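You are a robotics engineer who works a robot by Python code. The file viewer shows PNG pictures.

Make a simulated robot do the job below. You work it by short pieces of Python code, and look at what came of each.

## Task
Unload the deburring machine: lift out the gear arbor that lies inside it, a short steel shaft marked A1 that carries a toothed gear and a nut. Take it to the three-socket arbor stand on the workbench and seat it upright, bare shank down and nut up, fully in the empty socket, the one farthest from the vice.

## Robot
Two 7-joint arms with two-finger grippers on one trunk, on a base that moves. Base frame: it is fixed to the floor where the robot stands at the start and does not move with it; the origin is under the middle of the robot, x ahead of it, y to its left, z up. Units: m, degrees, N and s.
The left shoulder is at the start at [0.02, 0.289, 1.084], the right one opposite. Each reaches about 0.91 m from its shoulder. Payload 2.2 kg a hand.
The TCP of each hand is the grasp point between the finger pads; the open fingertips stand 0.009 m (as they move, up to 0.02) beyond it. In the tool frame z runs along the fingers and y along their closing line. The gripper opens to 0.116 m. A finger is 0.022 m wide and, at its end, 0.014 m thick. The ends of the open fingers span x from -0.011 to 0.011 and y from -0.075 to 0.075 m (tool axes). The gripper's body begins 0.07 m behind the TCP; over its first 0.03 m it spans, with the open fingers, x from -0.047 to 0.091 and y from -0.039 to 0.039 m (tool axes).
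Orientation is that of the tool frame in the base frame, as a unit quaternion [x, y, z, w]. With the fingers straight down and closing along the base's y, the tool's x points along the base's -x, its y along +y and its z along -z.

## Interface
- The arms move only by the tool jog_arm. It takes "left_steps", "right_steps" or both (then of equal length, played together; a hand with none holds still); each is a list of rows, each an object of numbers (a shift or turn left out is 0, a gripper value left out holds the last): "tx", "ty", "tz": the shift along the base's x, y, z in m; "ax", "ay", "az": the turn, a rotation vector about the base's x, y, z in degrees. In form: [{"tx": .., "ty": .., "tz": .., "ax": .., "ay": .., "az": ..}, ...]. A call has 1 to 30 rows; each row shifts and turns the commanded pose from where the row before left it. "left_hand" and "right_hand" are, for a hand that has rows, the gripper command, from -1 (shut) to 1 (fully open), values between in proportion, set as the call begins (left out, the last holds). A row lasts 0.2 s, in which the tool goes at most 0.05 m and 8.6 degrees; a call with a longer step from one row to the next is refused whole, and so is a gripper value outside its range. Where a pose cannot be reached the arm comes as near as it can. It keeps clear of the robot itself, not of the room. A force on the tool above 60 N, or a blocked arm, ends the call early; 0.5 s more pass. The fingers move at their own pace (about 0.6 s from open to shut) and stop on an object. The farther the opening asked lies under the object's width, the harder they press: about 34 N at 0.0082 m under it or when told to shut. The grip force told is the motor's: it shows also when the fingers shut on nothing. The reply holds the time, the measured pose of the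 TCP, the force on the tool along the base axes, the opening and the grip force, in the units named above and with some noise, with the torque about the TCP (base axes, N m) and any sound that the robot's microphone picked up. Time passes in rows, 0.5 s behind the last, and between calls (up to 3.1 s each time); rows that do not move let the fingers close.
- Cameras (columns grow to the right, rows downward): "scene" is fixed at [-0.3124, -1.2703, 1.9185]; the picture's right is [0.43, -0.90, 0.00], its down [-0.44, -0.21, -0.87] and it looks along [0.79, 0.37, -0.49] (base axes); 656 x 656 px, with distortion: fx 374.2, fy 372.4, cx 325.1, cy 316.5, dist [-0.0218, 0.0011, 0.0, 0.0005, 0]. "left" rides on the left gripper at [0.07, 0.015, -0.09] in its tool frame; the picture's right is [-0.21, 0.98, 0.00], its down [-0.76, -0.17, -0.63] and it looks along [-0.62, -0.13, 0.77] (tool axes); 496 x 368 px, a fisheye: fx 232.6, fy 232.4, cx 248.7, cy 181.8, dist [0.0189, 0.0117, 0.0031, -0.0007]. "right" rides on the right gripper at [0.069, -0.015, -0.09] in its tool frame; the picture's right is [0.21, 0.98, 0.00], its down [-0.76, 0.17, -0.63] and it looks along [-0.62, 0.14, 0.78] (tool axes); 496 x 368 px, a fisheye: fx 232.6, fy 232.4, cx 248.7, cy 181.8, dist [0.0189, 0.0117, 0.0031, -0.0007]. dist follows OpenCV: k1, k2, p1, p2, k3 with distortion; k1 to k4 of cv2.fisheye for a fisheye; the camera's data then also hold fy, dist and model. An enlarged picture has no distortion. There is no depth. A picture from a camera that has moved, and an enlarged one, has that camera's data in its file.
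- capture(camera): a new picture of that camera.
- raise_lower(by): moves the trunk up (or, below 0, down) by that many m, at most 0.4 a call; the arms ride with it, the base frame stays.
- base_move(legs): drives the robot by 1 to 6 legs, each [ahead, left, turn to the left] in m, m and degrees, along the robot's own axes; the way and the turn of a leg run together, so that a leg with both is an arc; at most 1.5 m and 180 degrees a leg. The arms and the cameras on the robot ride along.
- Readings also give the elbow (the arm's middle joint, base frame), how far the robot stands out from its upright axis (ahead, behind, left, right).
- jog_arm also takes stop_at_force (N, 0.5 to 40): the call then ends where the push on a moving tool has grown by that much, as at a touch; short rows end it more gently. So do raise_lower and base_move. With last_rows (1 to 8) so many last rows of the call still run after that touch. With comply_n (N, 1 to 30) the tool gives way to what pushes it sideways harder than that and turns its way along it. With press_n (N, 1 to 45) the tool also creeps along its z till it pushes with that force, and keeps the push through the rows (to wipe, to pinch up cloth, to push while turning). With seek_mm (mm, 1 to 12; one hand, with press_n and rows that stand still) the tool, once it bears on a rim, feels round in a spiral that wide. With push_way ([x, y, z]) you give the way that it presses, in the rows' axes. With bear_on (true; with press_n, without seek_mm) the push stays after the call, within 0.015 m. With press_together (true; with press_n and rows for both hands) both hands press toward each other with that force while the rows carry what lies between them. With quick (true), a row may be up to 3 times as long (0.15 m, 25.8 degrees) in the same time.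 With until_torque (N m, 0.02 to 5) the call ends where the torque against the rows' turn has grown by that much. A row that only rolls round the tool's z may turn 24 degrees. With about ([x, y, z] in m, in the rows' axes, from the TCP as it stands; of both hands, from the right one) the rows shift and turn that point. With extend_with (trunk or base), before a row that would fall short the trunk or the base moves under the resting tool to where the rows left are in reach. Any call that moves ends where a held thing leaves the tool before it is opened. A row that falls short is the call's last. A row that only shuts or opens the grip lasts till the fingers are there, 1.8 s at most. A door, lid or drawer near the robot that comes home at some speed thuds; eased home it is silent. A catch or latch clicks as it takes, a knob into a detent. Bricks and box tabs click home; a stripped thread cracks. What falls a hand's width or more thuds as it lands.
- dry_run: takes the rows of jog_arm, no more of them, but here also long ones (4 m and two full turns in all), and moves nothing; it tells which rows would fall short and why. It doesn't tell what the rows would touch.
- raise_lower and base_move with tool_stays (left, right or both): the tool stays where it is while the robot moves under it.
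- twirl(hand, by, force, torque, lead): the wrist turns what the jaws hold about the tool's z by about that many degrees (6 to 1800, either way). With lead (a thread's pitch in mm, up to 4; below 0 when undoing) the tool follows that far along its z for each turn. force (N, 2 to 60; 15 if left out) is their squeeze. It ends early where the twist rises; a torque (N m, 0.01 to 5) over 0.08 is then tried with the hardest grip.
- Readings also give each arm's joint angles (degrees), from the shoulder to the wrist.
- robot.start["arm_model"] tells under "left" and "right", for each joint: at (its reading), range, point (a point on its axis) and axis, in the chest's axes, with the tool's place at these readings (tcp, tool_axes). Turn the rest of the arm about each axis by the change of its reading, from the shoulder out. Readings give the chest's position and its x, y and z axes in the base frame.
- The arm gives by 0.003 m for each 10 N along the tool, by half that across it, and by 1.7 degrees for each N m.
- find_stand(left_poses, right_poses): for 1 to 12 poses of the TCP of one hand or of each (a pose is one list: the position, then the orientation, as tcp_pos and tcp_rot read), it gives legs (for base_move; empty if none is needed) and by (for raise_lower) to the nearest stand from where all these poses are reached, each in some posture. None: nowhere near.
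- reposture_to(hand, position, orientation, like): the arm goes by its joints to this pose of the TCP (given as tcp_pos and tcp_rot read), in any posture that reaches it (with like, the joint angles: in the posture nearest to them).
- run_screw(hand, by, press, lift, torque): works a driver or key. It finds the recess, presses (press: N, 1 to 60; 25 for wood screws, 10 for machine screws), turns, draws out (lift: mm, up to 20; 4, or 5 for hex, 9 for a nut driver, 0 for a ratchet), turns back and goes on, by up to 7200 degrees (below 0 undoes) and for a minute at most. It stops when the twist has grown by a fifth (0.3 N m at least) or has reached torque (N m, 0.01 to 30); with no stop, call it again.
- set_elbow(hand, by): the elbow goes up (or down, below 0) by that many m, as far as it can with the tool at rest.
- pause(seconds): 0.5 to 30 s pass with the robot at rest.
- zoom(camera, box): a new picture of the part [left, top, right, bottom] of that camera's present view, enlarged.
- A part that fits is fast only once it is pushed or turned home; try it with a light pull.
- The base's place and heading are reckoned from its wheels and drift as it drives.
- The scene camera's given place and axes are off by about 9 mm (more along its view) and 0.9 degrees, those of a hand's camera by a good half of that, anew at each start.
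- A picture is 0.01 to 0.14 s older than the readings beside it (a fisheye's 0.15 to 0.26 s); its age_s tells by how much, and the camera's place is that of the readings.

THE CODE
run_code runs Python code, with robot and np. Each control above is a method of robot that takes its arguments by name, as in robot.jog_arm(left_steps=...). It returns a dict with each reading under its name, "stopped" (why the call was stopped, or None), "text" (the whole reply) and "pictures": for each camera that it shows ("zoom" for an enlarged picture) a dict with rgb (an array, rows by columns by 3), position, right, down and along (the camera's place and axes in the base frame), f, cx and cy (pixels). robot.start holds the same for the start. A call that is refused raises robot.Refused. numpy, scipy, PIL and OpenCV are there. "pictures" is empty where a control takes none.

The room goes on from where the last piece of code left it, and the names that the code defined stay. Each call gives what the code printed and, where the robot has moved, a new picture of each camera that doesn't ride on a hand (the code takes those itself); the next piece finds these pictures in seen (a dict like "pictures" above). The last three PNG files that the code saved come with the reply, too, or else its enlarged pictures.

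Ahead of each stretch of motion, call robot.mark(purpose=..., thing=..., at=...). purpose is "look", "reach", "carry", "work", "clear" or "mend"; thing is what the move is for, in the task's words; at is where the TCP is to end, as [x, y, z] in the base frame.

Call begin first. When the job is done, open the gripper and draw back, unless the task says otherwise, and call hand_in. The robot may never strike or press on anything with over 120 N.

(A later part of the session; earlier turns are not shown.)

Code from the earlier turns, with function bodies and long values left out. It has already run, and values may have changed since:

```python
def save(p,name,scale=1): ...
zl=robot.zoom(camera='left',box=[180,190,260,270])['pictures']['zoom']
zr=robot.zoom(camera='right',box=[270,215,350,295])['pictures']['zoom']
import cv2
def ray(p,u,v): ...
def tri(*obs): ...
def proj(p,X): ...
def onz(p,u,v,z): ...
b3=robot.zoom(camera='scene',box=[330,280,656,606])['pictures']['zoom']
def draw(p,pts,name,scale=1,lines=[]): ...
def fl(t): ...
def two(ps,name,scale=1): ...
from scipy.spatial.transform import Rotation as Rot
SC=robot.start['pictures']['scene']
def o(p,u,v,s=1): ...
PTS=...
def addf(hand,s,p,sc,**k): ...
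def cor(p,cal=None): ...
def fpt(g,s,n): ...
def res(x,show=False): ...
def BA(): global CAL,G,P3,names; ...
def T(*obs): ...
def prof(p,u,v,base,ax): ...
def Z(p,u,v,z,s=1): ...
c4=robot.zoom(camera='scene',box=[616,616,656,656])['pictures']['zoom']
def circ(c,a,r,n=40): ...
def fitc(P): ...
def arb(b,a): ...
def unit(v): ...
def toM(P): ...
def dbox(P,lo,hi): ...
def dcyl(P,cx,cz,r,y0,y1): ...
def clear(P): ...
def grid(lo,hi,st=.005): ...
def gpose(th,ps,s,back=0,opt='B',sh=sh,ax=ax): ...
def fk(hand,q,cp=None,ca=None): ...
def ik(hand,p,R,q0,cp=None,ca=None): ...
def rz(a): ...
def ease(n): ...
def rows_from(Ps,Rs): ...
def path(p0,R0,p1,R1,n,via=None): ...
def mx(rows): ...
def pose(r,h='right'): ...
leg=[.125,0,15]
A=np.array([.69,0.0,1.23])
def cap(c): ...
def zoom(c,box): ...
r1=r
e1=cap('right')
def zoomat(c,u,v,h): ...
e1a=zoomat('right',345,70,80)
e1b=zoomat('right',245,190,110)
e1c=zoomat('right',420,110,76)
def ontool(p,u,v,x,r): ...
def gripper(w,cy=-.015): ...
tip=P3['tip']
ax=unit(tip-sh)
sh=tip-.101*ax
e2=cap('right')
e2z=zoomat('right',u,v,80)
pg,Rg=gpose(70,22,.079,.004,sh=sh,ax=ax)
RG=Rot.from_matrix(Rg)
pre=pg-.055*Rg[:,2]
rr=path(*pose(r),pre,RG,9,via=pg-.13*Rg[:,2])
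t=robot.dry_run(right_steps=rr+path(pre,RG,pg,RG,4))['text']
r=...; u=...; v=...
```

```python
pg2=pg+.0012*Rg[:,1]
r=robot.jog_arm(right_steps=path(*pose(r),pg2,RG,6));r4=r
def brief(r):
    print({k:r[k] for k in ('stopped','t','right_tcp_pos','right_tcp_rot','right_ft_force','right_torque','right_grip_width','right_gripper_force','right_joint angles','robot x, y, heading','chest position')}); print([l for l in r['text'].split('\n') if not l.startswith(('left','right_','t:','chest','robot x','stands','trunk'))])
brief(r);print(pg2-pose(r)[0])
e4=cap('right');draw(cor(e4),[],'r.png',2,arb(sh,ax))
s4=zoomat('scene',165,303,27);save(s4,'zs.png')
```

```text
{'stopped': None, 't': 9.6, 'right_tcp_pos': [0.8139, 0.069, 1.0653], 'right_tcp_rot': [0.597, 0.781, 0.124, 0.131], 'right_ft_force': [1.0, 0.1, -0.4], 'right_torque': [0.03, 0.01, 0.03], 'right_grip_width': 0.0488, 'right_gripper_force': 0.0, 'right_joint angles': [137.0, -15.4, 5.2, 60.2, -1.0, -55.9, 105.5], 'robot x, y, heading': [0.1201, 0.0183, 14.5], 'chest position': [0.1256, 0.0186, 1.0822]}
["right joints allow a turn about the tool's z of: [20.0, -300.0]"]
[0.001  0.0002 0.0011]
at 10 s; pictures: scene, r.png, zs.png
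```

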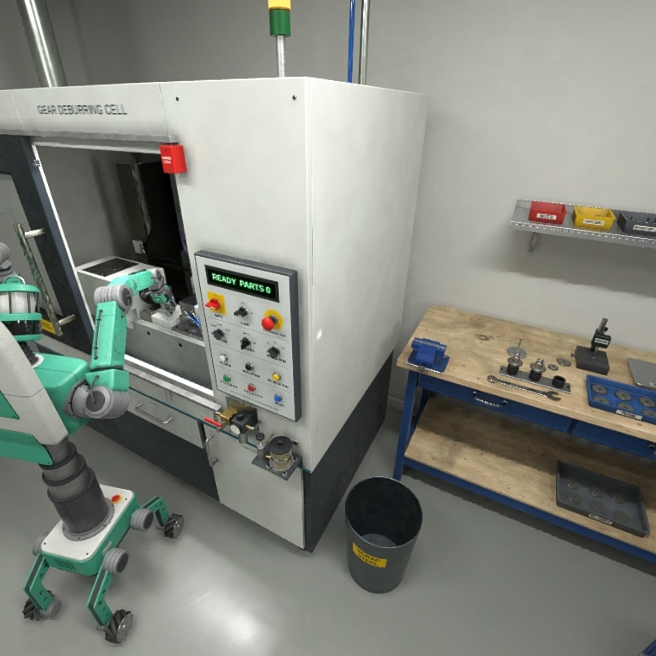

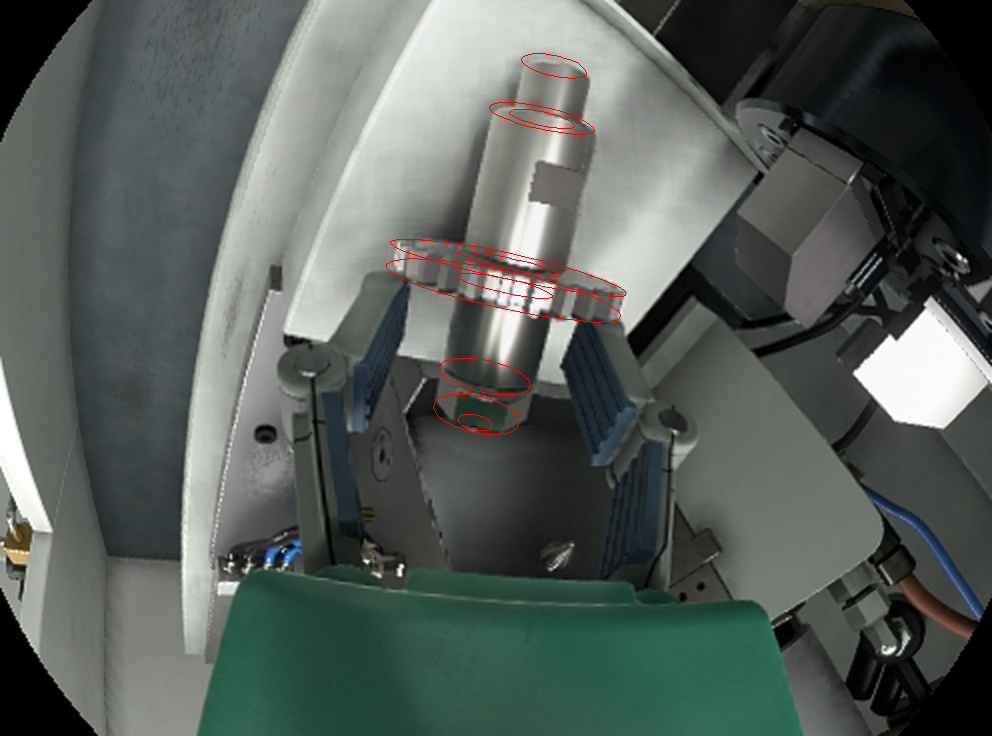

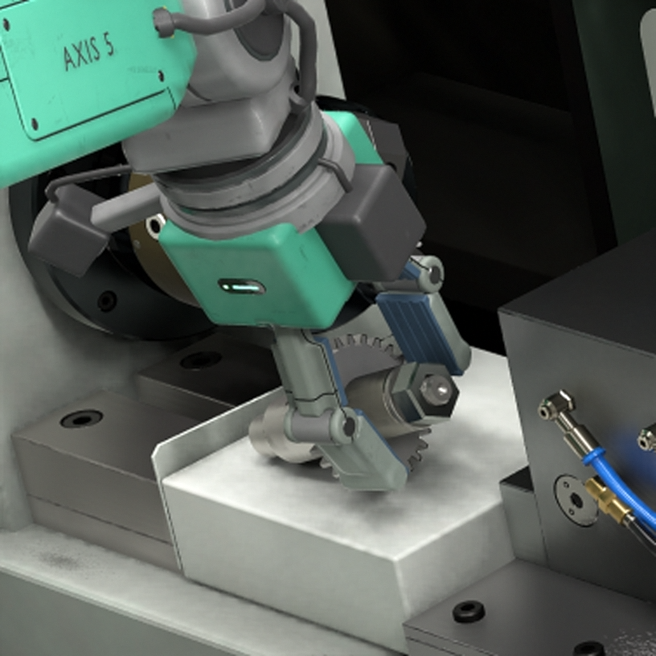

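```python
r=robot.jog_arm(right_steps=[{}],right_hand=-1);r5=r;brief(r)
e5=cap('right');draw(cor(e5),[],'r.png',2,arb(sh,ax))
e5z=zoomat('right',245,180,85);save(e5z,'zr.png',2)
s5=zoomat('scene',165,303,27);save(s5,'zs.png')
```

```text
{'stopped': None, 't': 10.6, 'right_tcp_pos': [0.8142, 0.0687, 1.0653], 'right_tcp_rot': [0.598, 0.781, 0.126, 0.128], 'right_ft_force': [1.3, 0.3, 1.1], 'right_torque': [0.06, -0.08, -0.06], 'right_grip_width': 0.0231, 'right_gripper_force': 33.4, 'right_joint angles': [137.0, -15.1, 5.3, 60.2, -0.8, -55.9, 105.4], 'robot x, y, heading': [0.1201, 0.0183, 14.5], 'chest position': [0.1257, 0.0186, 1.0822]}
["right joints allow a turn about the tool's z of: [20.0, -300.0]"]
at 11 s; pictures: scene, r.png, zr.png, zs.png
```

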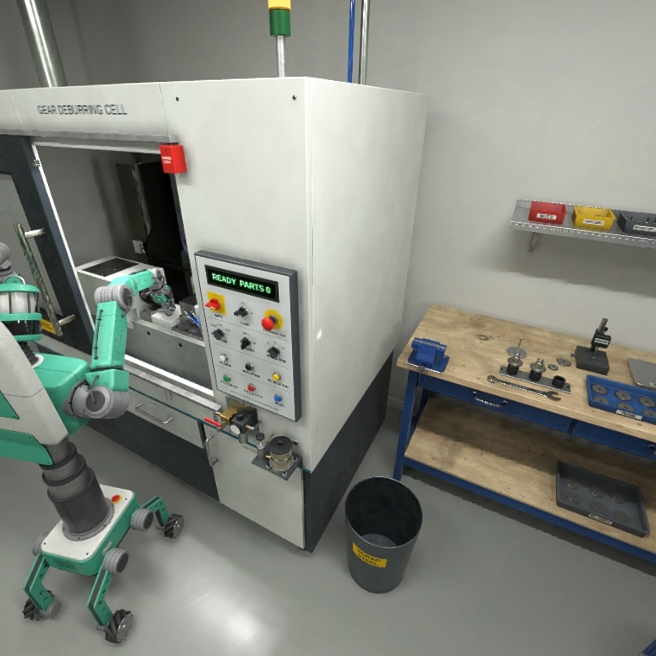

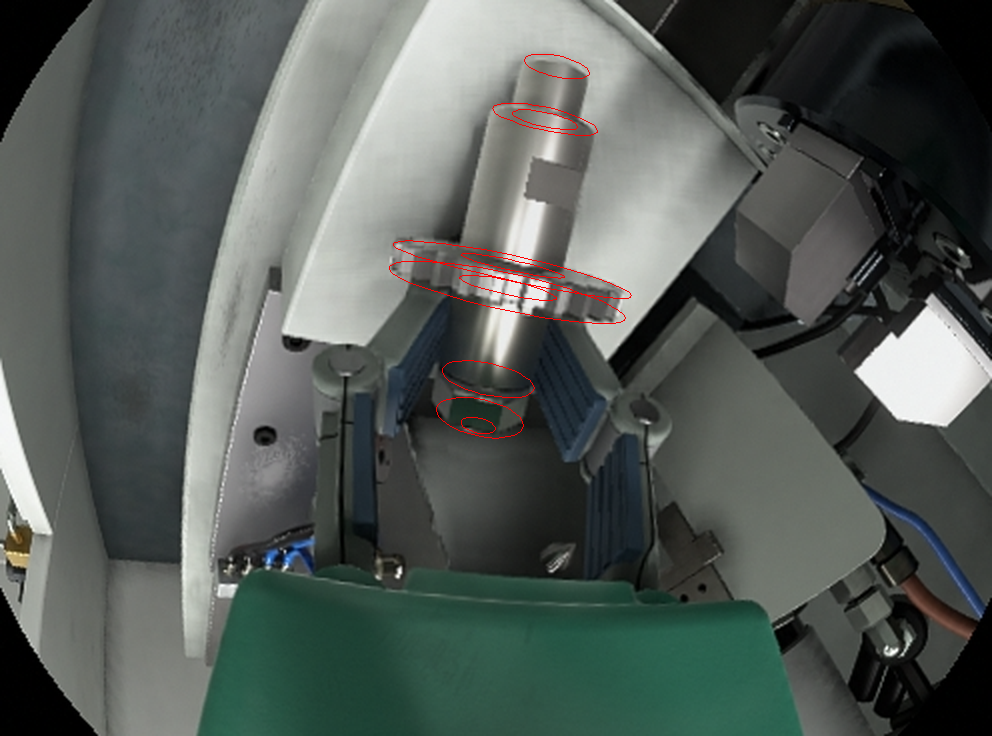

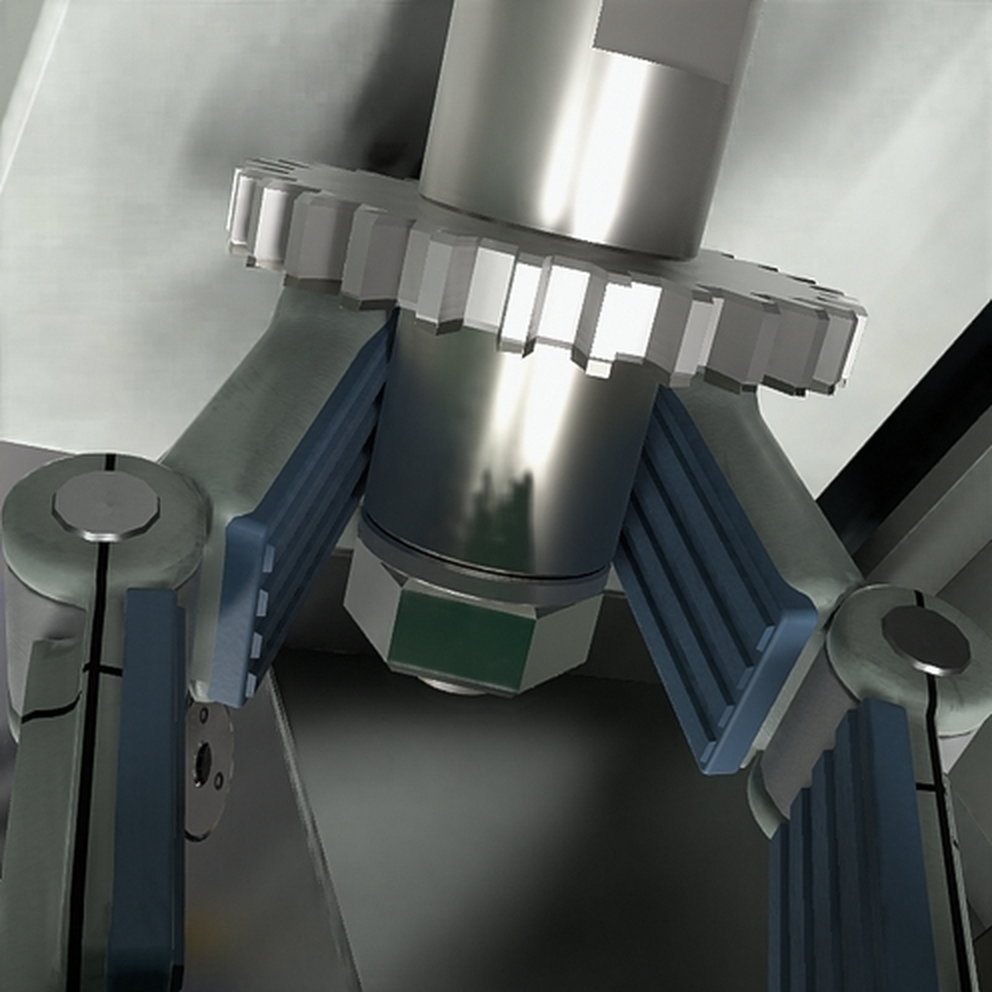

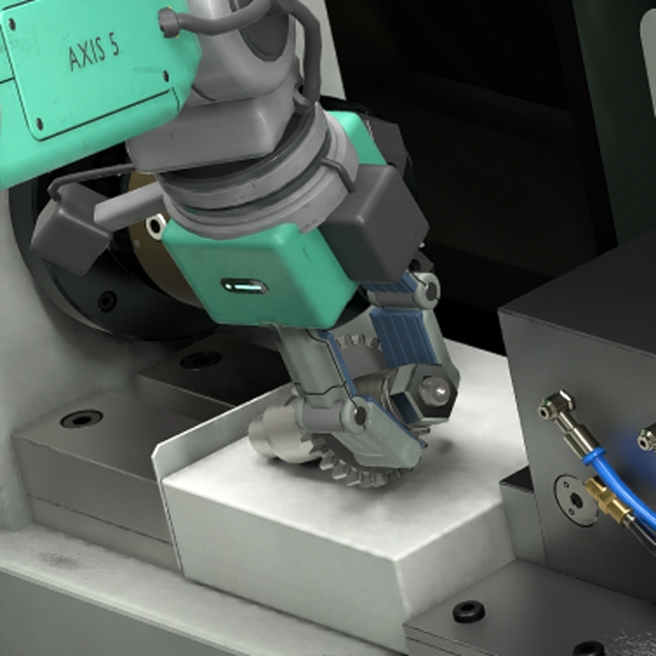

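```python
h1=zoom('scene',[0,230,150,380]);
cp=np.array(r['chest position'])
draw(cor(h1),[cp+[0,0,z] for z in (0,.1,.2,.3,.4,.5)],'zs.png',1,[circ(cp+[0,0,z],[0,0,1],.1) for z in (.2,.3,.4)])
for z in (.35,.4,.45,.5): print('bin top',z,fitc([Z(b3,u,v,z,1.5) for u,v in [(47,670),(80,605),(140,581),(220,605),(274,690),(245,765),(175,795),(90,755)]]))
print('bin base',fitc([Z(b3,u,v,0,1.5) for u,v in [(56,862),(85,910),(140,933),(190,918),(215,885)]]))
print('cab edge',[Z(c4,500,505,z) for z in (.1,.2,.3,.4)],'handle',[Z(c4,385,635,z) for z in (.2,.3,.4)])
print('floor seen',[Z(e1,u,v,0,2) for u,v in [(2,170),(2,300),(2,450),(2,590)]])
SOCK=np.array([1.254,-1.655,.92])
Pg,RGm=pose(r);a_t=RGm.inv().apply(ax);b_t=RGm.inv().apply(sh-Pg);print(a_t,b_t)
def upright(al,a_t):
    f=unit(np.array([0,0,1])-a_t*a_t[2]);Tm=np.c_[f,np.cross(a_t,f),a_t]
    return Rot.from_matrix(rz(al)@Tm.T)
def sim(q,segs,cp,ca,n=10,show=True):
    for p1,R1 in segs:
        p0,R0,_=fk('right',q,cp,ca);R0=Rot.from_matrix(R0);rv=(R1*R0.inv()).as_rotvec();m=999;em=0
        for t in np.linspace(0,1,n): 
            q,e=ik('right',p0+(p1-p0)*t,(Rot.from_rotvec(rv*t)*R0).as_matrix(),q,cp,ca);m=min(m,abs(q[5]));em=max(e,em)
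        if show: print('   ',q.round(),'min j6',round(m),'err',round(em,1),'turn',round(np.degrees(np.linalg.norm(rv))),'elbow',fk('right',q,cp,ca)[2][3])
    return q
ca=r['chest axes'];B1=np.array([.43,-1.61,0]);B0=np.array([.12,.018,0])
for al in (-35,-20,0,25):
    print(al);RU=upright(al,a_t)
    q=sim(np.array(r['right_joint angles']),[(Pg+[-.04,0,.06],RGm),(np.array([.62,-.15,1.15]),RU)],cp,ca)
    q=sim(q,[(SOCK+[0,0,.095],RU),(SOCK+[0,0,.05],RU)],cp+B1-B0,ca)
```

```text
bin top 0.35 (array([ 0.7407, -1.0844]), np.float64(0.1691813685636808))
bin top 0.4 (array([ 0.7073, -1.0905]), np.float64(0.16376813194229697))
bin top 0.45 (array([ 0.6738, -1.0967]), np.float64(0.1583796156486447))
bin top 0.5 (array([ 0.6404, -1.1028]), np.float64(0.15297473702693398))
bin base (array([ 0.6882, -1.0885]), np.float64(0.13701881531653856))
cab edge [array([ 0.7787, -2.1671,  0.1   ]), array([ 0.719 , -2.1179,  0.2   ]), array([ 0.6592, -2.0688,  0.3   ]), array([ 0.5995, -2.0197,  0.4   ])] handle [array([ 0.6774, -2.0864,  0.2   ]), array([ 0.62  , -2.0391,  0.3   ]), array([ 0.5627, -1.9919,  0.4   ])]
floor seen [array([-0.2084, -0.3274,  0.    ]), array([-0.253, -0.691,  0.   ]), array([-0.4103, -1.2407,  0.    ]), array([-0.7668, -2.077 ,  0.    ])]
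[-0.939   0.0049 -0.3439] [ 0.0744 -0.0004  0.0304]
-35
    [145. -16.   7.  64.   0. -60. 106.] min j6 56 err 0.0 turn 0 elbow [ 0.407  -0.1021  1.3525]
    [170.   4.  32. 129. -88. -75. 133.] min j6 47 err 0.0 turn 72 elbow [ 0.3038 -0.2447  1.4376]
    [113.  -9.  22.  48. -95. -68. 109.] min j6 68 err 0.0 turn 0 elbow [ 0.8385 -1.735   1.1944]
    [109.  -9.  20.  48. -97. -67. 112.] min j6 67 err 0.0 turn 0 elbow [ 0.844  -1.7303  1.169 ]
-20
    [145. -16.   7.  64.   0. -60. 106.] min j6 56 err 0.0 turn 0 elbow [ 0.407  -0.1021  1.3525]
    [ 170.   18.   35.  137. -104.  -75.  130.] min j6 41 err 0.0 turn 78 elbow [ 0.3217 -0.3258  1.4261]
    [ 119.    1.   29.   66. -113.  -59.  114.] min j6 59 err 0.0 turn 0 elbow [ 0.8441 -1.7908  1.2332]
    [ 114.   -0.   27.   65. -116.  -58.  119.] min j6 58 err 0.0 turn 0 elbow [ 0.8524 -1.7838  1.2087]
0
    [145. -16.   7.  64.   0. -60. 106.] min j6 56 err 0.0 turn 0 elbow [ 0.407  -0.1021  1.3525]
    [ 170.   37.   36.  144. -120.  -70.  116.] min j6 31 err 2.4 turn 89 elbow [ 0.3412 -0.4377  1.3751]
    [ 120.   14.   36.   78. -136.  -47.  115.] min j6 47 err 0.0 turn 1 elbow [ 0.8538 -1.8734  1.2416]
    [ 116.   14.   36.   78. -141.  -48.  120.] min j6 47 err 0.0 turn 0 elbow [ 0.8646 -1.8686  1.216 ]
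25
    [145. -16.   7.  64.   0. -60. 106.] min j6 56 err 0.0 turn 0 elbow [ 0.407  -0.1021  1.3525]
    [ 170.   65.   36.  144. -123.  -52.   82.] min j6 22 err 6.2 turn 105 elbow [ 0.3485 -0.5543  1.2493]
    [ 115.   31.   49.   81. -153.  -25.  100.] min j6 25 err 0.0 turn 1 elbow [ 0.8602 -1.9688  1.2013]
    [ 108.   32.   52.   81. -161.  -27.  104.] min j6 25 err 0.0 turn 0 elbow [ 0.8696 -1.972   1.1667]
at 11 s; pictures: zs.png
```

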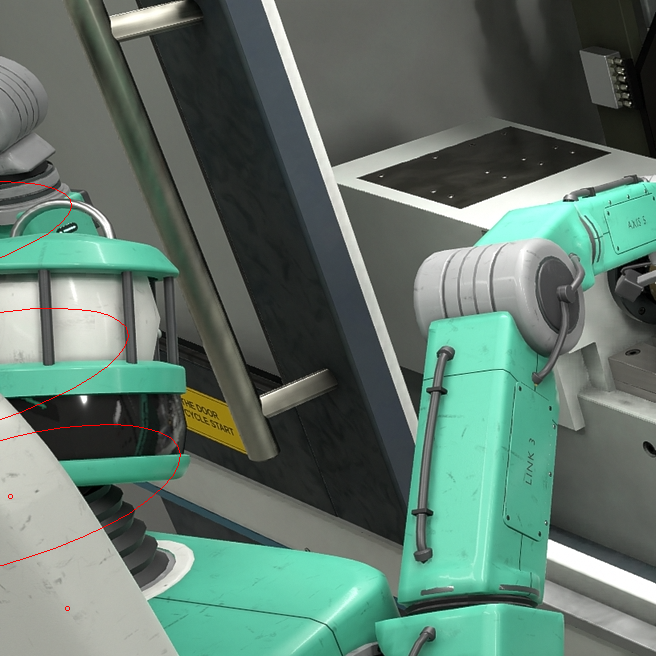

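```python
AP=np.concatenate(arb(sh,ax))
for t in (.3,.6,1): print(clear(AP+t*np.array([-.055,-.005,.065])))
pL=Pg+[-.055,-.005,.065]
robot.mark(purpose='carry',thing='gear arbor A1',at=[float(v) for v in pL])
r=robot.jog_arm(right_steps=path(Pg,RGm,pL,RGm,7,via=Pg+[-.012,-.002,.04]));r6=r;brief(r)
def held(r): 
    P,R=pose(r);return P+R.apply(b_t),R.apply(a_t)
e6=cap('right');draw(cor(e6),[],'r.png',2,arb(*held(r)))
u,v=proj(cor(SC),pL);s6=zoomat('scene',u,v,27);draw(cor(s6),[],'zs.png',1.5,arb(*held(r)))
```

```text
{'tail': 0.039, 'fit': 0.05, 'pt': 0.053, 'block': 0.021, 'lip': 0.028, 'chuck': 0.038, 'jaws': 0.029}
{'tail': 0.045, 'fit': 0.049, 'pt': 0.068, 'block': 0.041, 'lip': 0.041, 'chuck': 0.047, 'jaws': 0.036}
{'tail': 0.059, 'fit': 0.06, 'pt': 0.09, 'block': 0.067, 'lip': 0.065, 'chuck': 0.064, 'jaws': 0.054}
{'stopped': 'stopped in row 6 (right hand): the held thing left the tool; the commanded pose is now the measured one', 't': 12.2, 'right_tcp_pos': [0.7649, 0.0653, 1.1275], 'right_tcp_rot': [0.597, 0.782, 0.124, 0.129], 'right_ft_force': [0.2, 0.2, -0.1], 'right_torque': [-0.01, -0.07, 0.0], 'right_grip_width': 0.0, 'right_gripper_force': 25.9, 'right_joint angles': [147.6, -13.4, 10.8, 67.7, -3.9, -58.9, 108.2], 'robot x, y, heading': [0.1201, 0.0183, 14.5], 'chest position': [0.1254, 0.0185, 1.0822]}
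["right joints allow a turn about the tool's z of: [30.0, -310.0]", 'stopped in row 6 (right hand): the held thing left the tool; the commanded pose is now the measured one']
at 12 s; pictures: scene, r.png, zs.png
```

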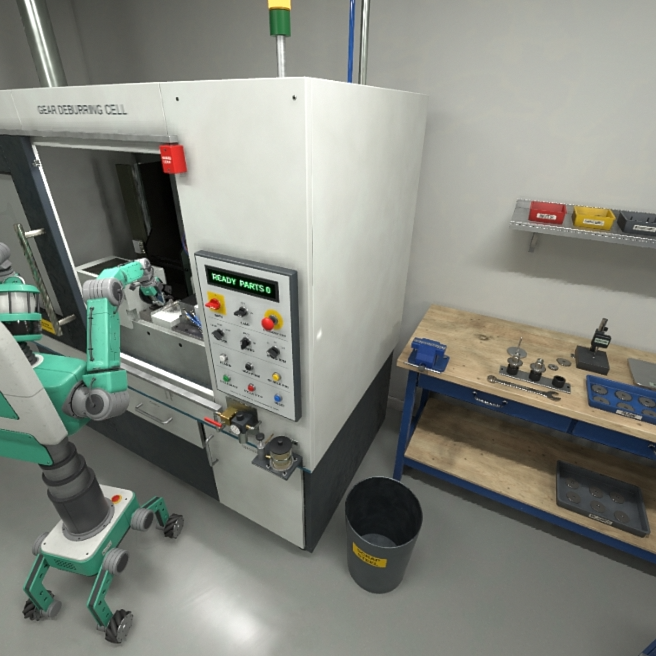

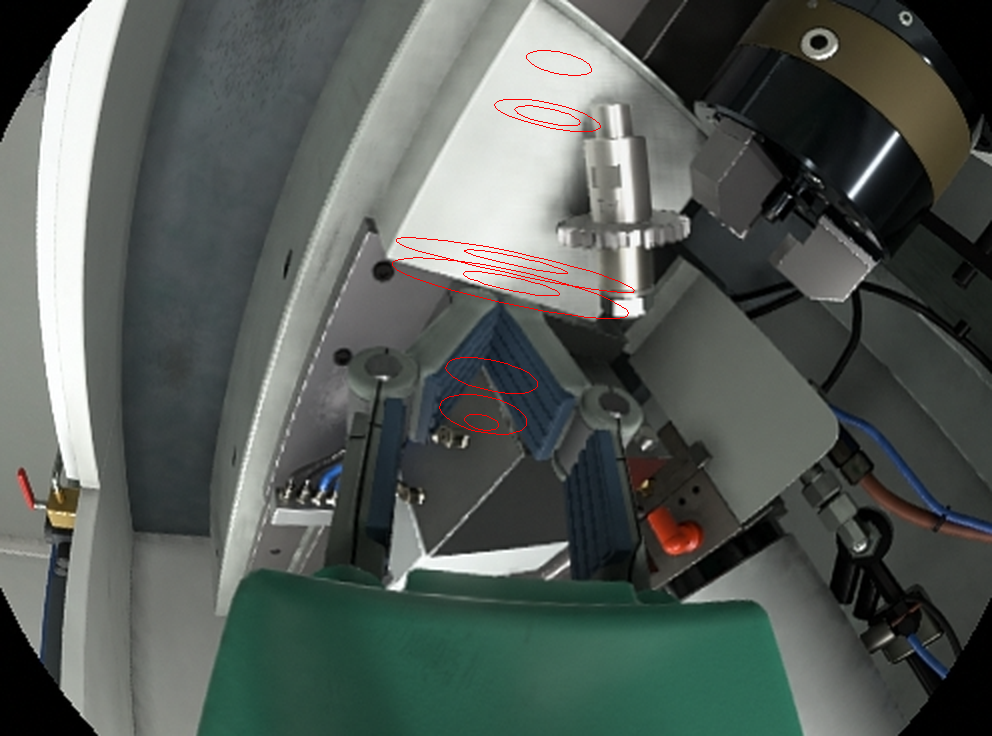

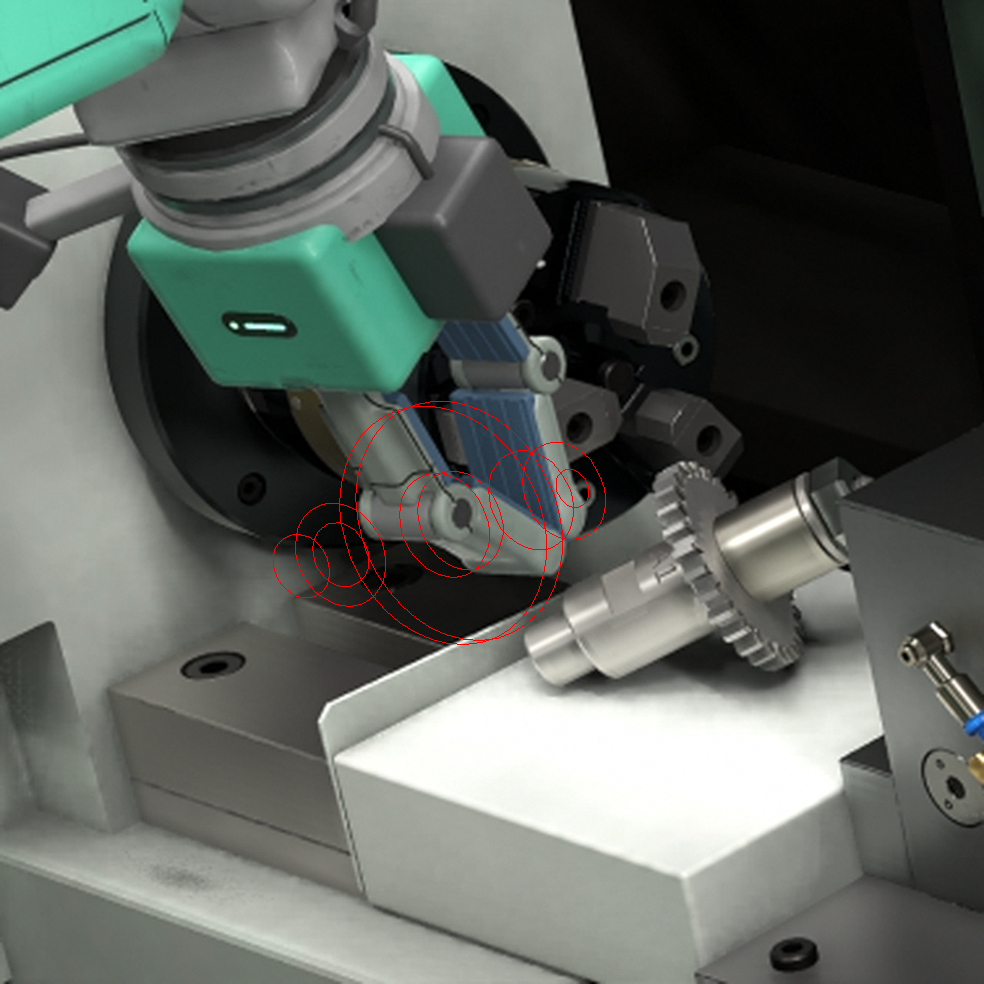

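```python
e7=cap('right');save(e7,'r.png',2)
s7=zoomat('scene',168,305,27);save(s7,'zs.png',1.5)
e7z=zoomat('right',305,110,80);save(e7z,'zr.png',2)
```

```text
at 12 s; pictures: r.png, zs.png, zr.png
```

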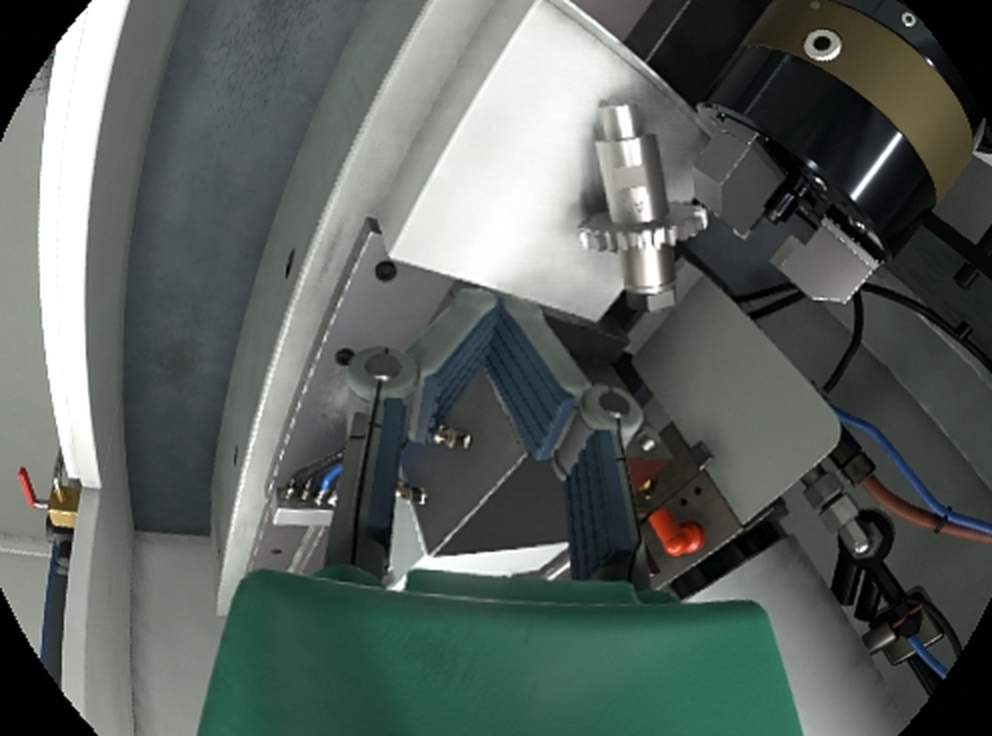

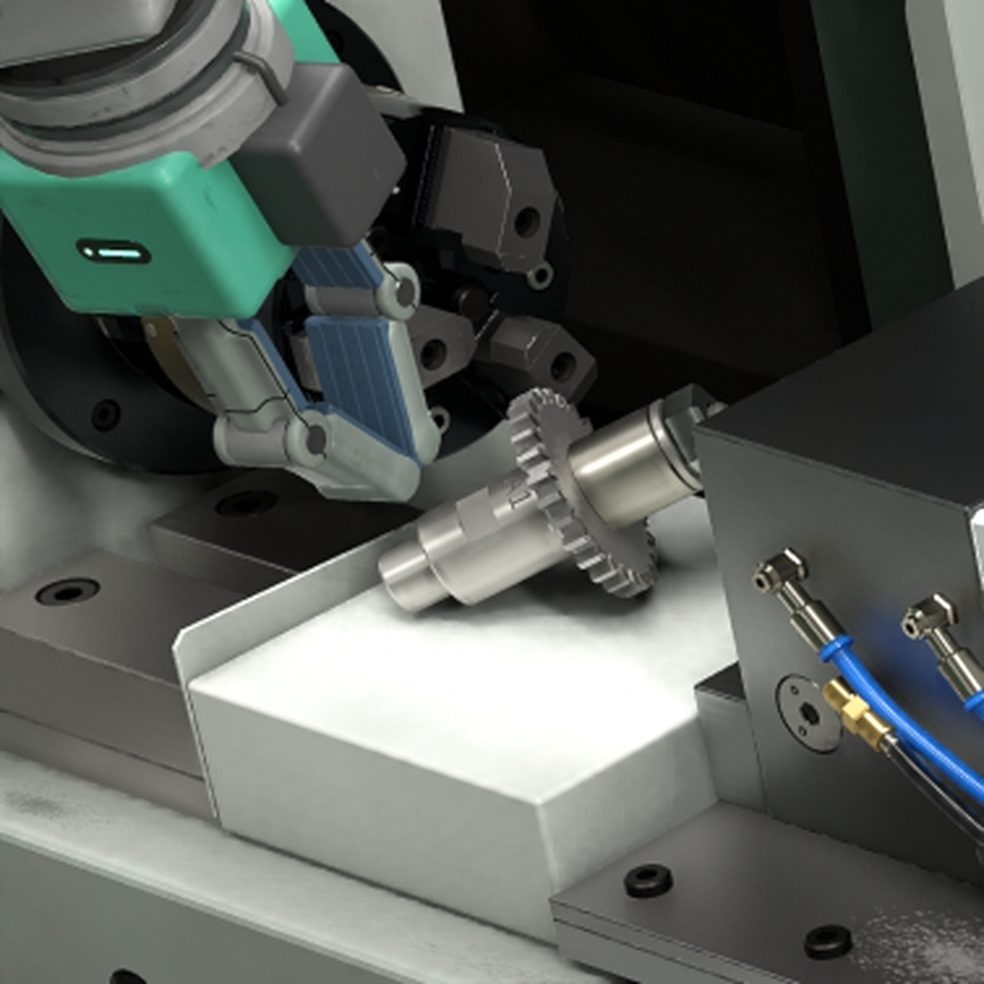

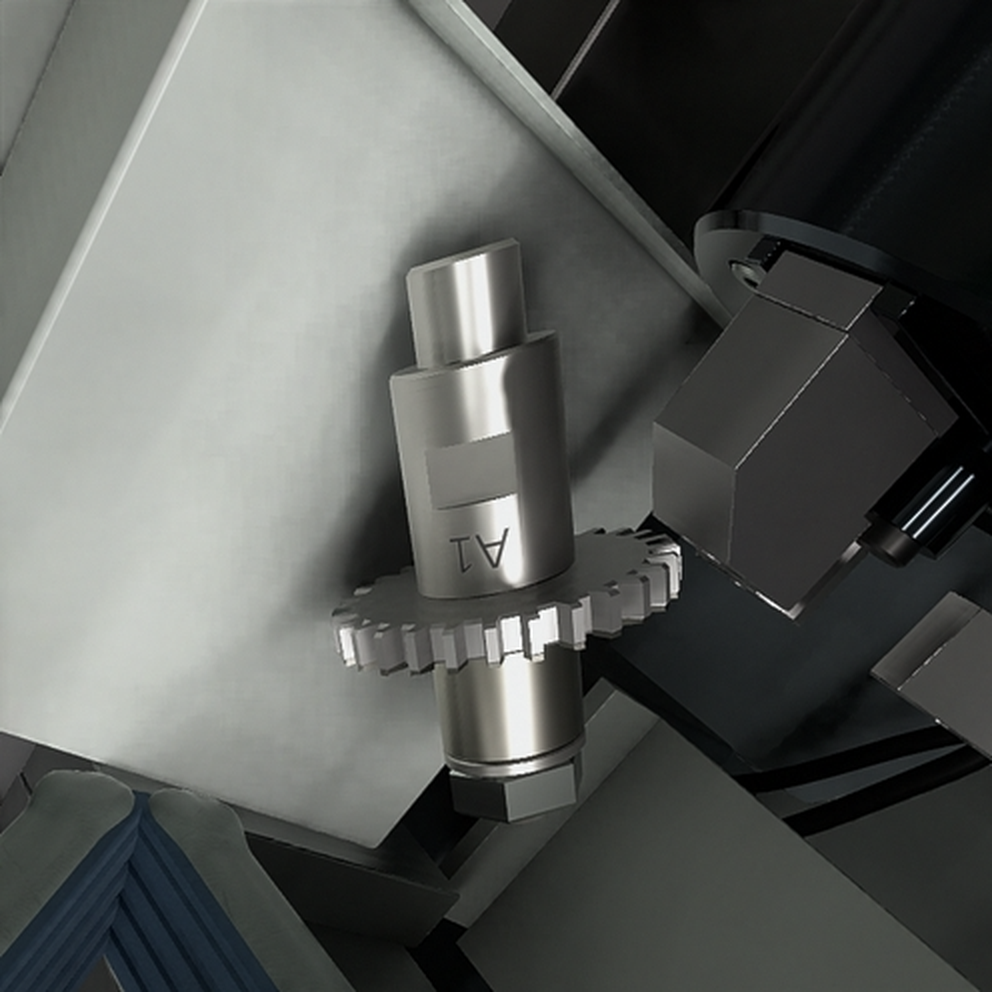

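```python
e8z=zoomat('right',305,110,80);print('diff',np.abs(cv2.GaussianBlur(e8z['rgb'].astype(float)-e7z['rgb'],(9,9),2)).max())
for n,uv,xx in [('pin',(106,504),.012),('rn',(266,521),.011),('rf',(246,705),-.011),('edge',(385,335),.011),('pin',(926,637),.012),('rn',(783,608),.011),('rf',(700,770),-.011),('edge',(658,390),.011),('line',(74,980),.012),('line',(955,980),.012)]:
    print('grip',n,ontool(*o(e5z,*uv,2),xx,r5))
for n,uv,xx in [('line',(167,880),.012),('line',(866,850),.012)]: print('49',n,ontool(*o(e1b,*uv,2),xx,r1))
e8f=zoomat('right',245,200,90);save(e8f,'zl.png',2)
sh2,_=T(o(e7z,462,258,2),o(s7,395,585,1.5));print(sh2,_)
w2,_=T(o(e7z,514,752,2),o(s7,678,445,1.5));print(w2,_,unit(w2-sh2),np.linalg.norm(w2-sh2))
print('block back edge',Z(e7z,375,848,1.0215,2),Z(e7z,650,515,1.0215,2))
def padl(r,yt,zt,yr,zr_):
    P,R=pose(r);return [[P+R.apply([x,s*y,z]) for x,y,z in [(-.011,yt,zt),(.011,yt,zt),(.011,yr,zr_),(-.011,yr,zr_),(-.011,yt,zt)]] for s in (1,-1)]
draw(cor(s4),[],'zs.png',1.5,padl(r4,.0253,.0178,.0293,-.0216)+[[sh,tip]])
```

```text
diff 12.552967039594433
grip pin [ 0.012  -0.0342 -0.0239]
grip rn [ 0.011  -0.0224 -0.0216]
grip rf [-0.011  -0.0219 -0.0216]
grip edge [ 0.011  -0.015   0.0093]
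grip pin [ 0.012   0.0333 -0.0235]
grip rn [ 0.011   0.0212 -0.0217]
grip rf [-0.011   0.0212 -0.0216]
grip edge [0.011  0.0134 0.0089]
grip line [ 0.012  -0.0268 -0.062 ]
grip line [ 0.012   0.0259 -0.0557]
49 line [ 0.012  -0.0277 -0.0677]
49 line [ 0.012   0.0265 -0.0601]
[0.8254 0.1419 1.0337] [0.0006, 0.0006]
[0.8741 0.0791 1.0679] [0.0001, 0.0001] [ 0.5629 -0.7259  0.3953] 0.08651687696628906
block back edge [0.9118 0.0249 1.0215] [0.918  0.1249 1.0215]
at 12 s; pictures: zl.png, zs.png
```

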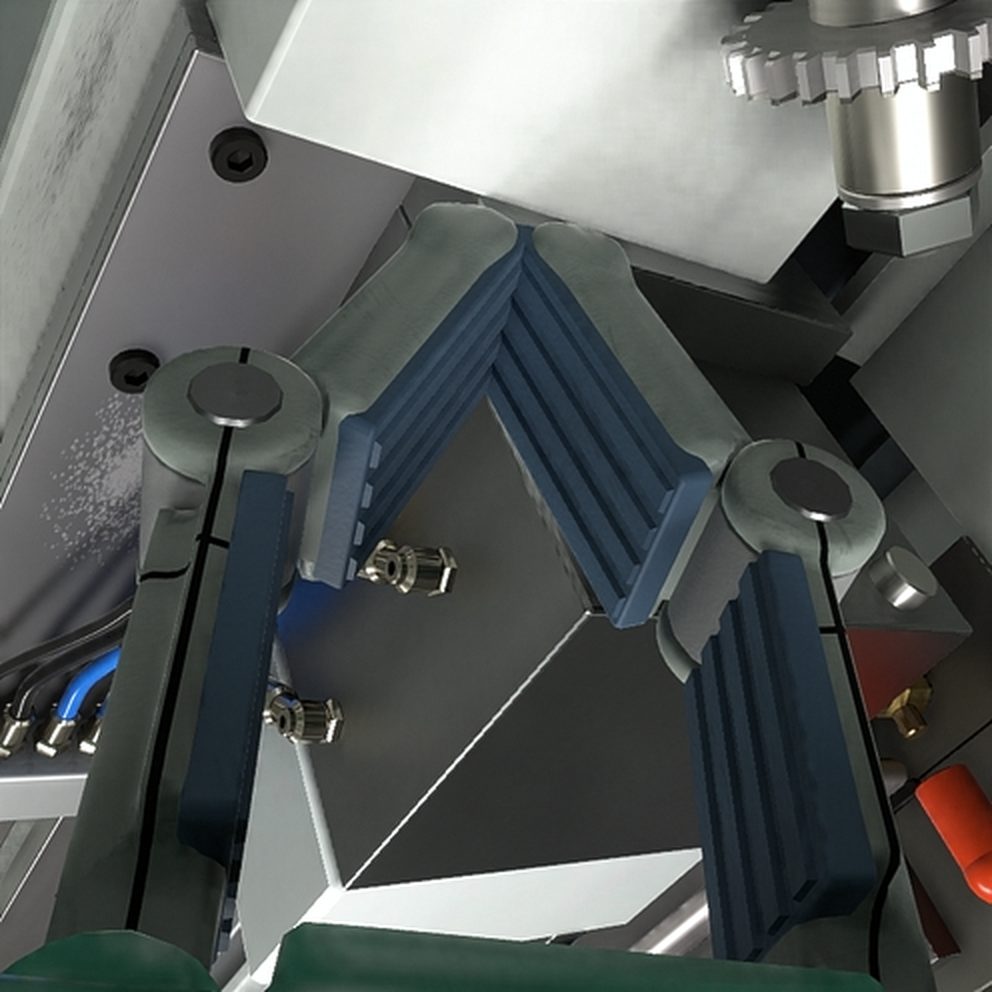

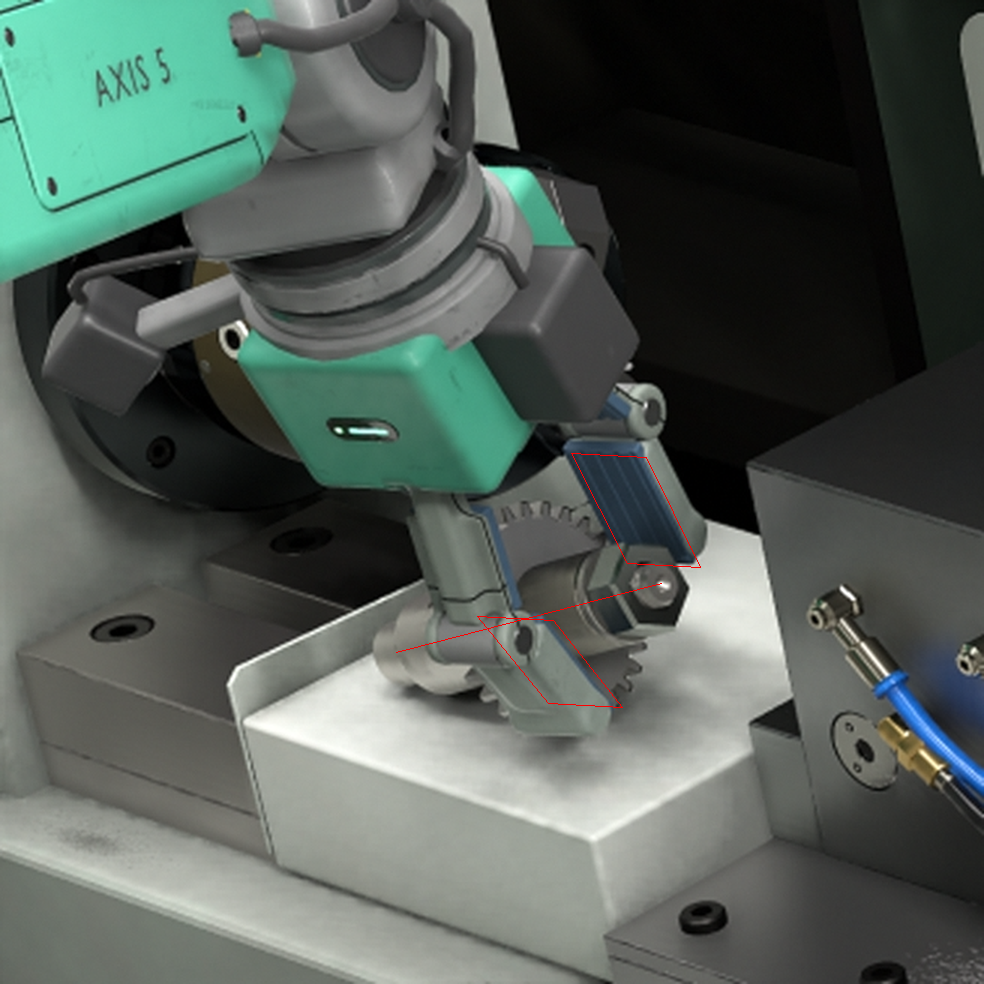

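```python
g1=zoomat('right',385,85,85);save(g1,'zl.png',2)
g2=zoomat('right',322,102,60);save(g2,'zr.png',2)
g3=cap('left');u,v=proj(cor(g3),w2);print(u,v);g3z=zoomat('left',u,v-6,30);save(g3z,'zs.png',2)
```

```text
155.64110689851435 280.78546903044696
at 12 s; pictures: zl.png, zr.png, zs.png
```

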